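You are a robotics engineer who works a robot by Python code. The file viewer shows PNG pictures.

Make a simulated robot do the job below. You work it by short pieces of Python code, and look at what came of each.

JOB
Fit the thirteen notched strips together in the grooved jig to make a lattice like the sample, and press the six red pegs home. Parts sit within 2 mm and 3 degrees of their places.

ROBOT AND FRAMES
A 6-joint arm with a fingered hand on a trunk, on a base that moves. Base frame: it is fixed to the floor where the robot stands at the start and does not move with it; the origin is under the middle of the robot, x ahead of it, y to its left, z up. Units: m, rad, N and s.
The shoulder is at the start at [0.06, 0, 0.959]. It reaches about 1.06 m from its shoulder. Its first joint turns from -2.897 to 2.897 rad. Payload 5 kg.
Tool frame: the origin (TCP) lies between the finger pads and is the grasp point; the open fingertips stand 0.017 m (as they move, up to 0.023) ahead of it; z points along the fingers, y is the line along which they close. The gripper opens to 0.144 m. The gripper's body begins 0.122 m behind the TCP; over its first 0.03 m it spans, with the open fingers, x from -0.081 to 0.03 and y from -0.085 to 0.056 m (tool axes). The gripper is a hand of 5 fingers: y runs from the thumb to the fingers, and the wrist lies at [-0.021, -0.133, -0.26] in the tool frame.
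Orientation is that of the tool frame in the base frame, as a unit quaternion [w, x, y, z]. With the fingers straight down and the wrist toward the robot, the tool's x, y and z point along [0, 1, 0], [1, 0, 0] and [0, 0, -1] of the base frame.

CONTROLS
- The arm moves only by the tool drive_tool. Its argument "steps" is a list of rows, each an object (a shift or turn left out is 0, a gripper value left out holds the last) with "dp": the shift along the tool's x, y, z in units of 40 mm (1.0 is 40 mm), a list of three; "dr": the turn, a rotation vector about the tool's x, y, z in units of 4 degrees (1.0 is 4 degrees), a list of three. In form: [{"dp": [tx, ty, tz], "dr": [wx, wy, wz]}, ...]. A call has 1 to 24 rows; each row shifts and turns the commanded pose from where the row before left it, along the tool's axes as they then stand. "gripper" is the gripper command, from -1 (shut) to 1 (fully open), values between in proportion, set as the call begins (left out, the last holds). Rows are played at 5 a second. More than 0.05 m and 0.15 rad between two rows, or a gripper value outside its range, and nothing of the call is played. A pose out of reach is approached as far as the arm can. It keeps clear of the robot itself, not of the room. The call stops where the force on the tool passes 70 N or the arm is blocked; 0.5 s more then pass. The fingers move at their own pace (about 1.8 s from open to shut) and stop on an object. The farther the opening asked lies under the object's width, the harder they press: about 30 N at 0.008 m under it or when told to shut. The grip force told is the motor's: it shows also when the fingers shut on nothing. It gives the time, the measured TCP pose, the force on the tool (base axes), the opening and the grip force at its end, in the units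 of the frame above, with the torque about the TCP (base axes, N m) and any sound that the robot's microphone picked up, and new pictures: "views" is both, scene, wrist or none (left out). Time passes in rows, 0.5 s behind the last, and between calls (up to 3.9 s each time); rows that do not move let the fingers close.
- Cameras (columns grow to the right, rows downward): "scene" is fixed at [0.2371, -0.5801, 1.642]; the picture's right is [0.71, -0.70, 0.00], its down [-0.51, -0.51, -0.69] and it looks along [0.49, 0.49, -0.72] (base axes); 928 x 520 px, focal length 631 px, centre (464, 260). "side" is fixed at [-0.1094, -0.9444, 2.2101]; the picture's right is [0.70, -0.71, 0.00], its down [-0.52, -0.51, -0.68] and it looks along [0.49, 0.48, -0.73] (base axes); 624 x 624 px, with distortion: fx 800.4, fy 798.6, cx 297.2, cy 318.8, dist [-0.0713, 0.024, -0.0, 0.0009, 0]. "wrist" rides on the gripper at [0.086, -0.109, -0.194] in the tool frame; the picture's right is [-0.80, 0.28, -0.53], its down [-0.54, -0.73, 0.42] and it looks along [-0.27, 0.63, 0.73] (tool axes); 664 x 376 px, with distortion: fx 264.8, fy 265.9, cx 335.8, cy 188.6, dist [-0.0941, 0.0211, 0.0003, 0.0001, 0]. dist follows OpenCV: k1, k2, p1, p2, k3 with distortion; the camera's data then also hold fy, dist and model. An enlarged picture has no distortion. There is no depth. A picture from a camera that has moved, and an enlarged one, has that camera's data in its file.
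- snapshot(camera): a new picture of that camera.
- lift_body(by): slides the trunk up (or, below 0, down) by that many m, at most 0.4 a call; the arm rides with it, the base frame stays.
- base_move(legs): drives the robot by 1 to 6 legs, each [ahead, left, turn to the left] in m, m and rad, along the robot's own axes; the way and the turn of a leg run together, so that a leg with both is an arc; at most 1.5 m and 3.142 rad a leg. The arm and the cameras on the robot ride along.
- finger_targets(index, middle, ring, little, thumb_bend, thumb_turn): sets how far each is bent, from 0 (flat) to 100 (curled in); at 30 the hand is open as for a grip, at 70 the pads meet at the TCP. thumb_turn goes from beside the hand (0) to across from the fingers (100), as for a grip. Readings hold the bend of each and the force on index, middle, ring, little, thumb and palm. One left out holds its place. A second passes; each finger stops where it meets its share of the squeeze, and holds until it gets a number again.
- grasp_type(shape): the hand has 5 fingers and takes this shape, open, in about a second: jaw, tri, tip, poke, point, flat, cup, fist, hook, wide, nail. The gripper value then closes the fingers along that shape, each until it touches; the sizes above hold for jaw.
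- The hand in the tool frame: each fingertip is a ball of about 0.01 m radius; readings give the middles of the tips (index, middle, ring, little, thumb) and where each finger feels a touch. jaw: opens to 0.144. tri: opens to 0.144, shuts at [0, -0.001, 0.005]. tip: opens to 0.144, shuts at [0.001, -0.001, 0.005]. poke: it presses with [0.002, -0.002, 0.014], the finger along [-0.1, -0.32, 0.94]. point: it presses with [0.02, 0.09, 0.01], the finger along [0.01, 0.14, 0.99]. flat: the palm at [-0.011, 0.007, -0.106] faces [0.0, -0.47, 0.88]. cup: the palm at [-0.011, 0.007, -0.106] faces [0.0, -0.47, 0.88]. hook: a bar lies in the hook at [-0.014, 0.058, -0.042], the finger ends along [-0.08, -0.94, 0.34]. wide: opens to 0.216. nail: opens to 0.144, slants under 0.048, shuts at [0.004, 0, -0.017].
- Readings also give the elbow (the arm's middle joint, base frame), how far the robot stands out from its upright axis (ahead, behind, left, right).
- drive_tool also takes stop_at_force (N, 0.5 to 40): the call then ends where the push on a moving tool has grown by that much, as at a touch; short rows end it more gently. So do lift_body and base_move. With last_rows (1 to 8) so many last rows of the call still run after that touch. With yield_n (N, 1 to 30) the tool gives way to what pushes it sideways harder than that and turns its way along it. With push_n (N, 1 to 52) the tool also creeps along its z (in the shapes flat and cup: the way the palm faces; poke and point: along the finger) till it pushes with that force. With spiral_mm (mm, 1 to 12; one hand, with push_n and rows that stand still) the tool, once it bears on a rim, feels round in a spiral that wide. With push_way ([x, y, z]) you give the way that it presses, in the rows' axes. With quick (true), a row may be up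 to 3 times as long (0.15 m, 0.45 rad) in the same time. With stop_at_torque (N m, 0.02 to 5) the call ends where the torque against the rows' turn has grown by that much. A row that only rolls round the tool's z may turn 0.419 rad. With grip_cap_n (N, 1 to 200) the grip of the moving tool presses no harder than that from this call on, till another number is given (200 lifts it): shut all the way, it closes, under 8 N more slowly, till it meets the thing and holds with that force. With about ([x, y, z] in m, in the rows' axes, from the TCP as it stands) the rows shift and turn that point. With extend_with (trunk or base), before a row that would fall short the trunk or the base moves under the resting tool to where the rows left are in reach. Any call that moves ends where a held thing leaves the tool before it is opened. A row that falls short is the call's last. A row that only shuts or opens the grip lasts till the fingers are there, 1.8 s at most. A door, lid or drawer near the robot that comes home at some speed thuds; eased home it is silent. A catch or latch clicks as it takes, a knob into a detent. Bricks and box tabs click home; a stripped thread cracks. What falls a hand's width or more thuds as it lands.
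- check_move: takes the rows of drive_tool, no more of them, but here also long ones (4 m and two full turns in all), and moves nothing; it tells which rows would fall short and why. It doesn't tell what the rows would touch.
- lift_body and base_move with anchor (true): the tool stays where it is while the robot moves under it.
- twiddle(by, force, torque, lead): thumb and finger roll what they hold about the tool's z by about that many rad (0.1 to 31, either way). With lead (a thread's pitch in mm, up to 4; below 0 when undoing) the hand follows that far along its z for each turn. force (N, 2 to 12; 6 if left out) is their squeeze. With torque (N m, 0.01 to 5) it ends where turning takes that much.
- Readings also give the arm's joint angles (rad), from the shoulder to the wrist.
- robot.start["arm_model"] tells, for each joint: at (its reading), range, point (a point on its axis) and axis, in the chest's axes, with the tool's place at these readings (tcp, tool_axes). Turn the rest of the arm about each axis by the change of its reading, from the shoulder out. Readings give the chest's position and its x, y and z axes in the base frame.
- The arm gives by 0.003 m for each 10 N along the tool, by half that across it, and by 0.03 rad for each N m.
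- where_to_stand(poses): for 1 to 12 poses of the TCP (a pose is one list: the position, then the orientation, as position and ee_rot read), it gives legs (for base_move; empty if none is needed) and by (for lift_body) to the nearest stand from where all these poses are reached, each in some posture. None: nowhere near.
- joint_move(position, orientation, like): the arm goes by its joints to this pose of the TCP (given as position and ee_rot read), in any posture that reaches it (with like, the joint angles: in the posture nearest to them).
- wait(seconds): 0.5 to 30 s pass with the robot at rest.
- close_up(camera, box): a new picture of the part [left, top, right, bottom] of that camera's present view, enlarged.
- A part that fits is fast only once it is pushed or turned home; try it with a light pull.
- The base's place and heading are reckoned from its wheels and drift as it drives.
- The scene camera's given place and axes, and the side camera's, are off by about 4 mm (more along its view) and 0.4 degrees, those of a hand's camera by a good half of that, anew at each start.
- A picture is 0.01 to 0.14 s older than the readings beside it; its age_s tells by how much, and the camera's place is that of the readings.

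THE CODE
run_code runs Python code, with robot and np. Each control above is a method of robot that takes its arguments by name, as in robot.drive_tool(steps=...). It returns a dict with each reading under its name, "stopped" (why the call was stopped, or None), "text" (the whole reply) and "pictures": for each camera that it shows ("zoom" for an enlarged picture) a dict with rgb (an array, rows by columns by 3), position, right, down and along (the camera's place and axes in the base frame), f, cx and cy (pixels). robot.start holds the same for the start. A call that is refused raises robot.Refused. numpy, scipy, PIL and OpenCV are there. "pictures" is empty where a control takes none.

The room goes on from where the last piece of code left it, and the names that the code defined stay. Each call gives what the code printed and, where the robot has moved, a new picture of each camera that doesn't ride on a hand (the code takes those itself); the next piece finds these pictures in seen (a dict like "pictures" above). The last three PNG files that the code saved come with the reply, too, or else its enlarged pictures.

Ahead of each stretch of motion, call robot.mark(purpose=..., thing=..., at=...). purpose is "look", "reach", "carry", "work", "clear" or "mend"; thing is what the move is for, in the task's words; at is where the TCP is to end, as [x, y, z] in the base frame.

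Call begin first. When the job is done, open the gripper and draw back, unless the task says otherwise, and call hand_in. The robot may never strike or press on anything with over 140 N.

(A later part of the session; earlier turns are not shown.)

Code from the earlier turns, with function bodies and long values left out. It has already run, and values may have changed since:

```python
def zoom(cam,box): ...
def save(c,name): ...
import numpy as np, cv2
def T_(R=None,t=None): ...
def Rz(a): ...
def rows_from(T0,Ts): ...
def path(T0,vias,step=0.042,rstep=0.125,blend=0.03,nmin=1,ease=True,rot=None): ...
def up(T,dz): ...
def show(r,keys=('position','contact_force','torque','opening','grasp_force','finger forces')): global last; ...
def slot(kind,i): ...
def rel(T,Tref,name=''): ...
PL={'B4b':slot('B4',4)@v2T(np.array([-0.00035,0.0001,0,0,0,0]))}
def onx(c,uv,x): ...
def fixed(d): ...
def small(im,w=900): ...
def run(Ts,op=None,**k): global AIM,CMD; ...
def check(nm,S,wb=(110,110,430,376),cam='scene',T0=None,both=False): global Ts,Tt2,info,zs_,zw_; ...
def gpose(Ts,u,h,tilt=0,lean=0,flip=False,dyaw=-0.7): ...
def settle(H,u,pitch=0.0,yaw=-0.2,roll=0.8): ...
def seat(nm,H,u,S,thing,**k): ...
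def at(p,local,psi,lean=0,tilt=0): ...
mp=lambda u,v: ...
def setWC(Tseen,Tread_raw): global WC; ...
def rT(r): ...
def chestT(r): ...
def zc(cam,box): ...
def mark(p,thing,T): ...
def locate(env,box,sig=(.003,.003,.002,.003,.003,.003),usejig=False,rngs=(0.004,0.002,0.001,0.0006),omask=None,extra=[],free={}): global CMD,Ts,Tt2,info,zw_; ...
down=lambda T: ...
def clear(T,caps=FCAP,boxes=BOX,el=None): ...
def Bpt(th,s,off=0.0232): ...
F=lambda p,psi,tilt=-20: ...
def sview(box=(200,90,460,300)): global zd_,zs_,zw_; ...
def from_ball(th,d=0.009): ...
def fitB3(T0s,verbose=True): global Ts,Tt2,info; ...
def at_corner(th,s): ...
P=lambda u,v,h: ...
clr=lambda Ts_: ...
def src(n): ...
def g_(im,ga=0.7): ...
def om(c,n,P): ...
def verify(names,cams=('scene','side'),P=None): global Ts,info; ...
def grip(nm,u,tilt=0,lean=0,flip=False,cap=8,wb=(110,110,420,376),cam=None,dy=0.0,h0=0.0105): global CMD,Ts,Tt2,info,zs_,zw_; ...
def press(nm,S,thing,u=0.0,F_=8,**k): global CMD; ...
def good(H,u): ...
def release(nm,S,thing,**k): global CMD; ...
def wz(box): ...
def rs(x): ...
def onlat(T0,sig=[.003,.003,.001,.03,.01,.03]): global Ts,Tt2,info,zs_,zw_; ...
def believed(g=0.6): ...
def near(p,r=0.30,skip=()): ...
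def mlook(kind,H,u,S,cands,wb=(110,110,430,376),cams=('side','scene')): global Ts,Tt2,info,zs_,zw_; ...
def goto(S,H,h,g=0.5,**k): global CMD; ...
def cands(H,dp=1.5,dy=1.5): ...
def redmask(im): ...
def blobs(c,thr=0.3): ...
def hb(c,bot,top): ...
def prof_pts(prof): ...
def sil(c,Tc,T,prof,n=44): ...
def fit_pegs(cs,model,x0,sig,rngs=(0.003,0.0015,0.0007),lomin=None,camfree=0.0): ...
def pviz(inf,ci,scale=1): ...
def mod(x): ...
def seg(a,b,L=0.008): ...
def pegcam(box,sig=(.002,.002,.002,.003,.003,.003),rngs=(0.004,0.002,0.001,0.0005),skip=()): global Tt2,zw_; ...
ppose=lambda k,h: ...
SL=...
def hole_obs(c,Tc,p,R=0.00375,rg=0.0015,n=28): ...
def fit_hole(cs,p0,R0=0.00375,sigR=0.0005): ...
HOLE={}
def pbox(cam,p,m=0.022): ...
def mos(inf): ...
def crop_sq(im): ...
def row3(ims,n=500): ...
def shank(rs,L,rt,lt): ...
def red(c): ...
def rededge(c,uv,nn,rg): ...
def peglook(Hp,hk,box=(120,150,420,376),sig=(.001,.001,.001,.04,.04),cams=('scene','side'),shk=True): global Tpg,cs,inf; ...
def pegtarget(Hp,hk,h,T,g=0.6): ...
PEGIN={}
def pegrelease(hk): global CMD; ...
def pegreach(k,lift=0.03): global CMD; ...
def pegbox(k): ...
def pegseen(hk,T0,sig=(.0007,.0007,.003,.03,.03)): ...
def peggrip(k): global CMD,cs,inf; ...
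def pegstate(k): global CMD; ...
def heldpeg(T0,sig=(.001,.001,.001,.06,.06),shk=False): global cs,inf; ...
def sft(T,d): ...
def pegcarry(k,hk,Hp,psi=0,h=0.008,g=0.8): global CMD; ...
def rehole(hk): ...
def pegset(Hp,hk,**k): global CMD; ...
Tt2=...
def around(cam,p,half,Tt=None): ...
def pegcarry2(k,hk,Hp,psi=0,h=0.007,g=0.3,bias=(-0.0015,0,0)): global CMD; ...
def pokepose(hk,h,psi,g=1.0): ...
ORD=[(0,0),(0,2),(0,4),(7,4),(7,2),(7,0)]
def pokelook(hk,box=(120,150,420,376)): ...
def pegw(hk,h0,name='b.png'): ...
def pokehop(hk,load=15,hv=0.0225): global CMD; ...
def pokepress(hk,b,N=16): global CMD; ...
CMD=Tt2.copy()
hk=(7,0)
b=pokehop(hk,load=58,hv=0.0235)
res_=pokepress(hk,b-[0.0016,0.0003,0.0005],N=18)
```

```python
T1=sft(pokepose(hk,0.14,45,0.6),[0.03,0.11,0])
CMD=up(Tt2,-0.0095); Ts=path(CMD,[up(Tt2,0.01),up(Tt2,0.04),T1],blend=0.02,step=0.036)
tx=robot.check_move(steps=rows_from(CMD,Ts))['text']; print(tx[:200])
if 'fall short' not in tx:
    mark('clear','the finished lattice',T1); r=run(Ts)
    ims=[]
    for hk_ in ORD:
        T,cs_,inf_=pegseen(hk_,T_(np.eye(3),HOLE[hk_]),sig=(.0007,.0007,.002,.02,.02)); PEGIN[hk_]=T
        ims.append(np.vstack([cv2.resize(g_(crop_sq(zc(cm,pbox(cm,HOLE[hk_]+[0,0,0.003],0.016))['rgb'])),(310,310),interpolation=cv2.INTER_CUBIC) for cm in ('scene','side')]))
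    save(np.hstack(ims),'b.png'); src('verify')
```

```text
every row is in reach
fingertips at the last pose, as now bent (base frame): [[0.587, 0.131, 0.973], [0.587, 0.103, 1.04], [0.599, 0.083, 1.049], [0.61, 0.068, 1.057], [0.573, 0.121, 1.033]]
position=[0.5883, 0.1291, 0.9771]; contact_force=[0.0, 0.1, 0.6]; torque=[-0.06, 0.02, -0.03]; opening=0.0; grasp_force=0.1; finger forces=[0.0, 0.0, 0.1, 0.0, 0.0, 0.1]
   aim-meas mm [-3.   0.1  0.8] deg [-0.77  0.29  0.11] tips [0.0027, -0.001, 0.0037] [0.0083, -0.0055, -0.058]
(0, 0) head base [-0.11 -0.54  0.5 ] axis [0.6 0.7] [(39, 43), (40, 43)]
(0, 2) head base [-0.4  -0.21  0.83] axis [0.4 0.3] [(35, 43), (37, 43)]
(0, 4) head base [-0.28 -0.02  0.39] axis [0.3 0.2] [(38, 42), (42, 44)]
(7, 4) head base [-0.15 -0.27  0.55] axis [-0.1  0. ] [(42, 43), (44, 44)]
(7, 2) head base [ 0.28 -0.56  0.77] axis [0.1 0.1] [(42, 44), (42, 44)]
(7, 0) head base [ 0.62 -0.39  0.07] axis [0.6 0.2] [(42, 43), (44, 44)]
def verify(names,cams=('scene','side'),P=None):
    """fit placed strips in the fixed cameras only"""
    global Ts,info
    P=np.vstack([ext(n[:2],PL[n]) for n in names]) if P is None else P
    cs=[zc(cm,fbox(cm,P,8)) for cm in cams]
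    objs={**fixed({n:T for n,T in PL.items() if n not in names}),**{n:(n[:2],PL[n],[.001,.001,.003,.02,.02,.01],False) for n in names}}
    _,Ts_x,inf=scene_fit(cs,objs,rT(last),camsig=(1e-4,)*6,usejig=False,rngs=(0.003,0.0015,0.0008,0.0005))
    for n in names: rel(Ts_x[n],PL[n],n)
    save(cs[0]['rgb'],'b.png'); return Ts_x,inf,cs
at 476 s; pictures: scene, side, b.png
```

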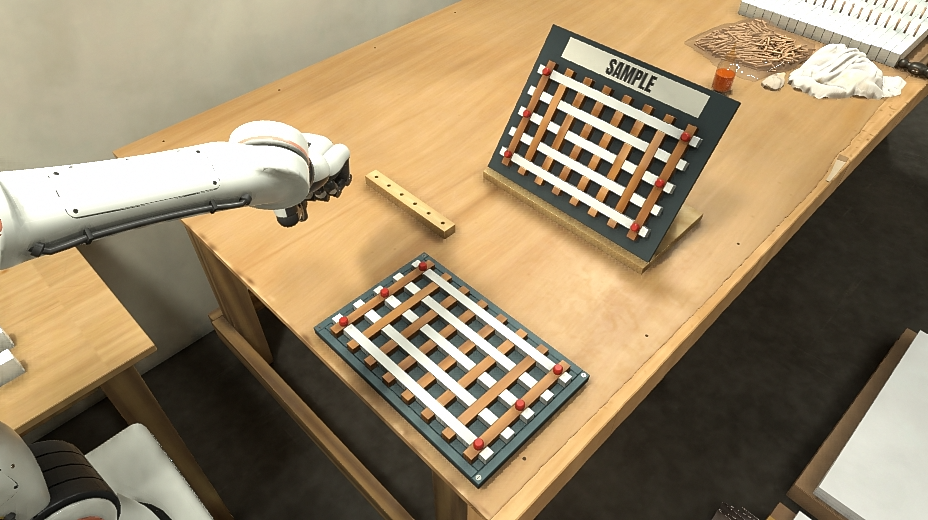

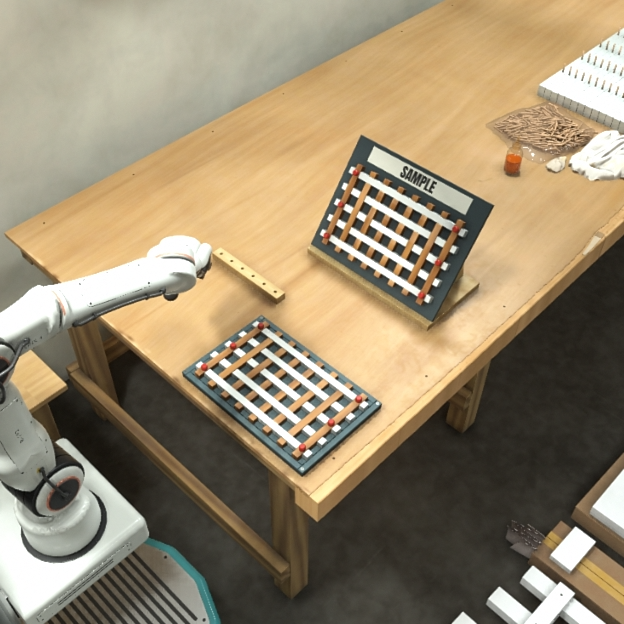

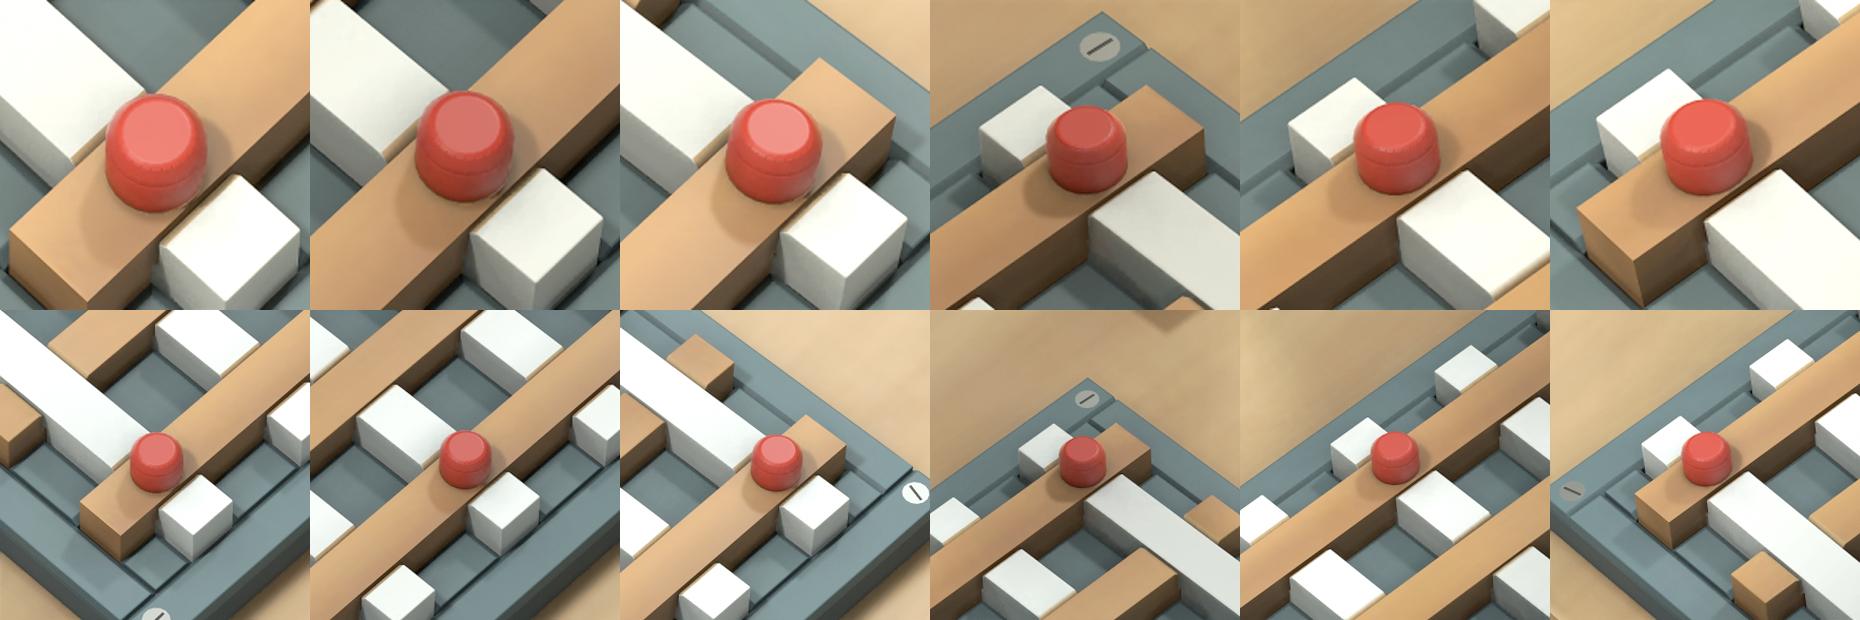

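```python
print(list(PL.keys()))
Tx,inf,cs_=verify(list(PL.keys()))
print('--- against the nominal slots')
try:
    for n in PL: rel(Tx[n],SL[n],n)
except Exception as ex: print(ex, type(SL), list(SL)[:3])
a=zoom('scene',[300,240,610,500])['rgb']; s_=zoom('scene',[470,15,750,275])['rgb']
save(np.hstack([cv2.resize(a,None,fx=1,fy=1),]),'a.png'); save(s_,'b.png')
```

```text
['B4b', 'B4a', 'W3', 'B3a', 'B3b', 'W2b', 'W2a', 'B2a', 'B2b', 'W1b', 'W1a', 'B1b', 'B1a']
tool corr mm [0. 0. 0.] deg [0. 0. 0.] sc:B4b 38/42 sc:B4a 36/38 sc:W3 83/92 sc:B3a 37/43 sc:B3b 41/48 sc:W2b 87/93 sc:W2a 87/96 sc:B2a 39/56 sc:B2b 40/53 sc:W1b 90/93 sc:W1a 91/96 sc:B1b 38/55 sc:B1a 34/52 si:B4b 38/41 si:B4a 35/38 si:W3 86/94 si:B3a 37/43 si:B3b 41/47 si:W2b 89/94 si:W2a 89/95 si:B2a 40/54 si:B2b 41/55 si:W1b 90/93 si:W1a 90/96 si:B1b 37/56 si:B1a 34/52
B4b along 0.91 across -0.21 up 0.47 mm; roll 0.73 pitch(+u down) 0.65 yaw 0.37 deg
B4a along 0.52 across 0.15 up -0.10 mm; roll 0.61 pitch(+u down) 0.55 yaw 0.30 deg
W3 along 0.01 across -0.07 up 0.58 mm; roll -1.65 pitch(+u down) 0.00 yaw -0.07 deg
B3a along 0.67 across -0.09 up -0.06 mm; roll 0.46 pitch(+u down) 0.17 yaw 0.14 deg
B3b along -0.31 across 0.06 up 0.82 mm; roll -0.90 pitch(+u down) -0.68 yaw 0.32 deg
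W2b along -0.54 across 0.53 up 1.00 mm; roll -1.22 pitch(+u down) 0.03 yaw -0.03 deg
W2a along -0.60 across 0.44 up 0.95 mm; roll -1.32 pitch(+u down) 0.03 yaw -0.03 deg
B2a along 0.51 across -0.12 up 0.80 mm; roll 0.68 pitch(+u down) 0.65 yaw 0.47 deg
B2b along 0.31 across -0.01 up -0.08 mm; roll -0.26 pitch(+u down) -0.00 yaw 0.14 deg
W1b along 0.14 across 0.16 up 1.08 mm; roll -1.13 pitch(+u down) 0.01 yaw -0.02 deg
W1a along -0.28 across 0.39 up 0.83 mm; roll -1.29 pitch(+u down) 0.03 yaw -0.04 deg
B1b along 0.05 across -0.04 up 0.47 mm; roll 1.44 pitch(+u down) -0.19 yaw 0.11 deg
B1a along -0.03 across -0.25 up 1.09 mm; roll 1.67 pitch(+u down) -0.08 yaw 0.15 deg
--- against the nominal slots
1-dimensional array given. Array must be at least two-dimensional <class 'dict'> ['W1b', 'W2b', 'W3']
at 476 s; pictures: a.png, b.png
```

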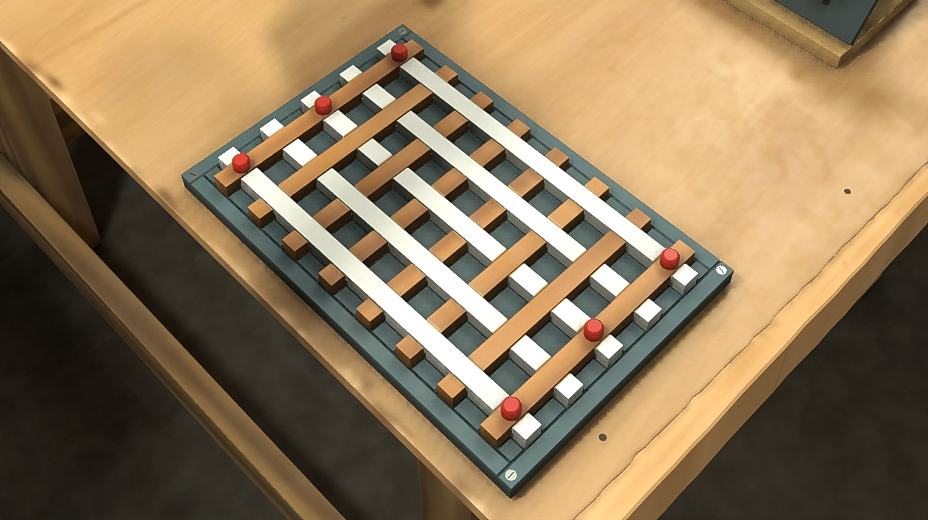

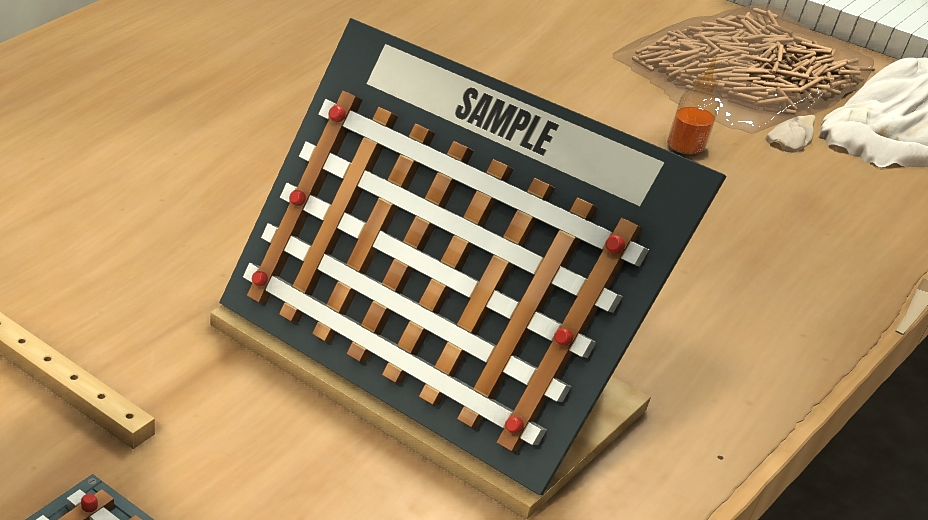

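```python
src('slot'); print(SL)
try:
    for n in PL: rel(Tx[n],slot(n),n)
except Exception as ex: print('slot',ex)
mark('clear','the finished lattice: open the hand',rT(last))
r=show(robot.grasp_type(shape='jaw')); print(r['fingertips'])
s0=robot.start['pictures']; s1=robot.snapshot(camera='scene')['pictures']['scene']['rgb']
save(np.hstack([s0['scene']['rgb'],s1]),'a.png')
```

```text
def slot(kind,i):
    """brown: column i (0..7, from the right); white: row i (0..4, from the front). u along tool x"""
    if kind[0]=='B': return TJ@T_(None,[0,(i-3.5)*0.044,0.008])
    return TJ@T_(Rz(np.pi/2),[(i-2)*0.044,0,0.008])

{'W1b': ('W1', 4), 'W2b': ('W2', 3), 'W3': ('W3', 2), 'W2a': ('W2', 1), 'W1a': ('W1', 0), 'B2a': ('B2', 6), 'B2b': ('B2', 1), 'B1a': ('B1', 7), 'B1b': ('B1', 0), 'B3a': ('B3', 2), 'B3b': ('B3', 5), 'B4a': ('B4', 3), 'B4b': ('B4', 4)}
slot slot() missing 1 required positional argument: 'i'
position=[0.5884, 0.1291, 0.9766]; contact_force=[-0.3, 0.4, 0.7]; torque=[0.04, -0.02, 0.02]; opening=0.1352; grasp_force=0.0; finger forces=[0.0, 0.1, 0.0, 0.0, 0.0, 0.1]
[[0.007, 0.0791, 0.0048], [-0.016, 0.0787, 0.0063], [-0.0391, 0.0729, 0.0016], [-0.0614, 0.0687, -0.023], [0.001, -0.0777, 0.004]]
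at 477 s; pictures: scene, side, a.png
```

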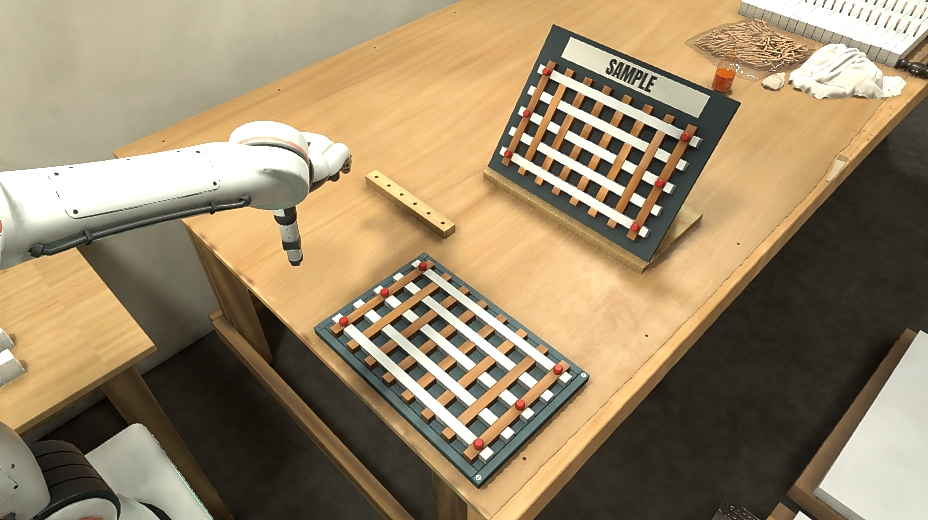

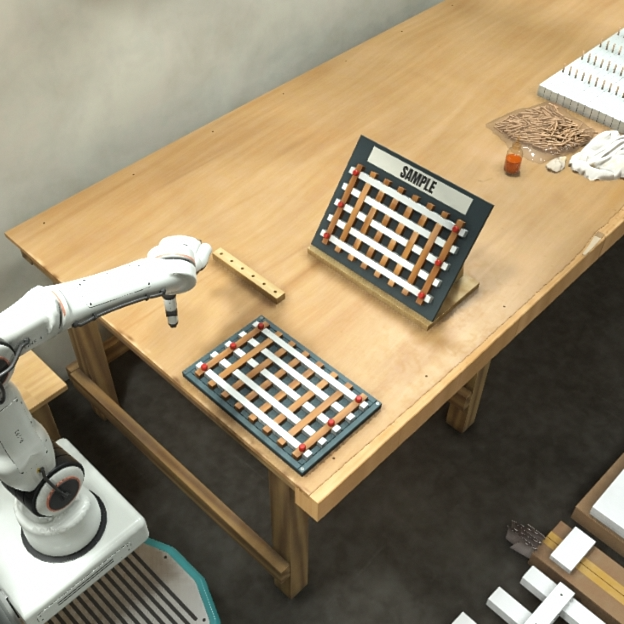

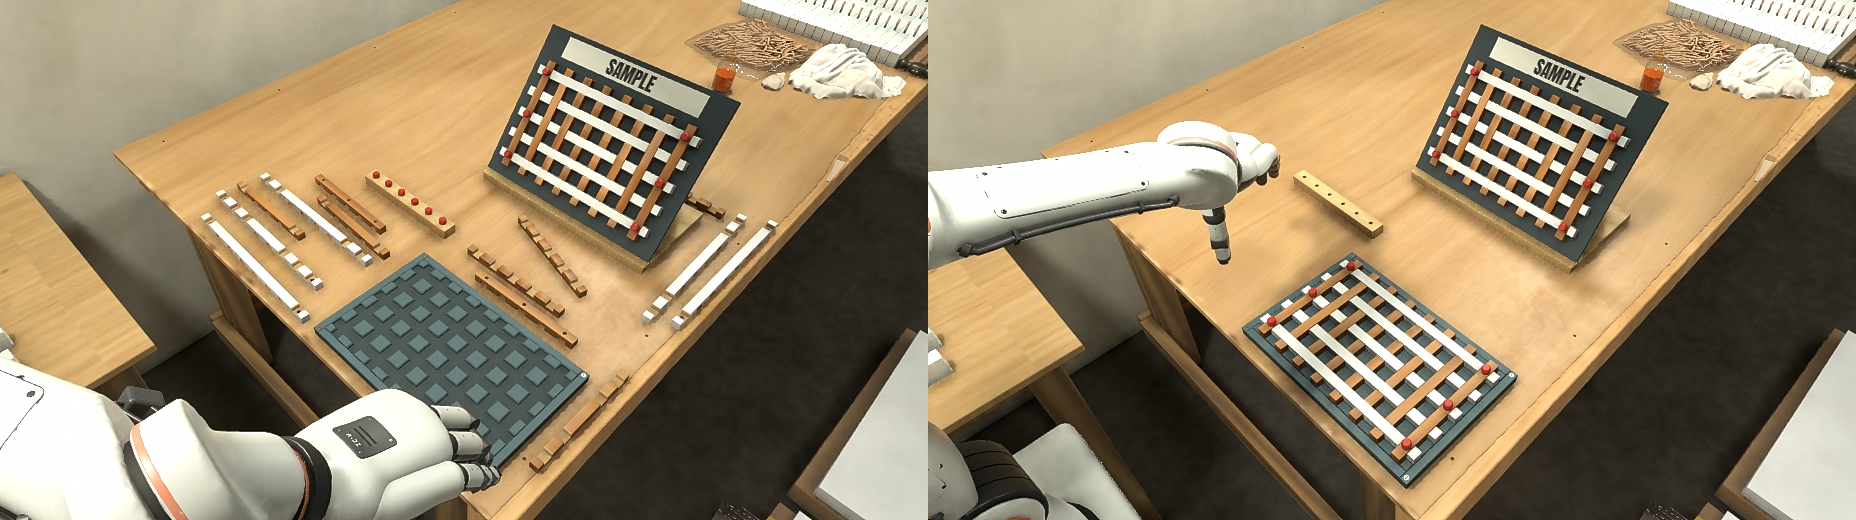

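```python
for n in PL:
    S_=slot(*SL[n]); T=Tx[n].copy()
    if T[:3,0]@S_[:3,0]<0: S_=S_@T_(Rz(np.pi),[0,0,0])
    rel(T,S_,n)
```

```text
B4b along 0.56 across -0.11 up 0.47 mm; roll 0.73 pitch(+u down) 0.65 yaw 0.37 deg
B4a along 0.76 across 0.13 up -0.10 mm; roll 0.61 pitch(+u down) 0.55 yaw 0.28 deg
W3 along -0.03 across -0.18 up 0.58 mm; roll -1.65 pitch(+u down) 0.00 yaw -0.04 deg
B3a along 0.33 across 0.08 up -0.06 mm; roll 0.46 pitch(+u down) 0.17 yaw 0.07 deg
B3b along -0.34 across 0.33 up 0.82 mm; roll -0.90 pitch(+u down) -0.68 yaw 0.41 deg
W2b along -0.63 across 0.48 up 1.00 mm; roll -1.22 pitch(+u down) 0.03 yaw -0.02 deg
W2a along -0.61 across 0.41 up 0.95 mm; roll -1.32 pitch(+u down) 0.03 yaw -0.02 deg
B2a along 0.39 across -0.34 up 0.80 mm; roll 0.68 pitch(+u down) 0.65 yaw 0.45 deg
B2b along 0.23 across -0.03 up -0.08 mm; roll -0.26 pitch(+u down) -0.00 yaw 0.02 deg
W1b along -0.20 across 0.39 up 1.08 mm; roll -1.13 pitch(+u down) 0.01 yaw -0.04 deg
W1a along -0.45 across -0.08 up 0.83 mm; roll -1.29 pitch(+u down) 0.03 yaw -0.01 deg
B1b along -0.05 across 0.04 up 0.47 mm; roll 1.44 pitch(+u down) -0.19 yaw -0.07 deg
B1a along -0.25 across -0.24 up 1.09 mm; roll 1.67 pitch(+u down) -0.08 yaw -0.07 deg
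at 477 s; pictures: none, as the robot has not moved
```

Request:
hand_in()

```text
Handed in.
```

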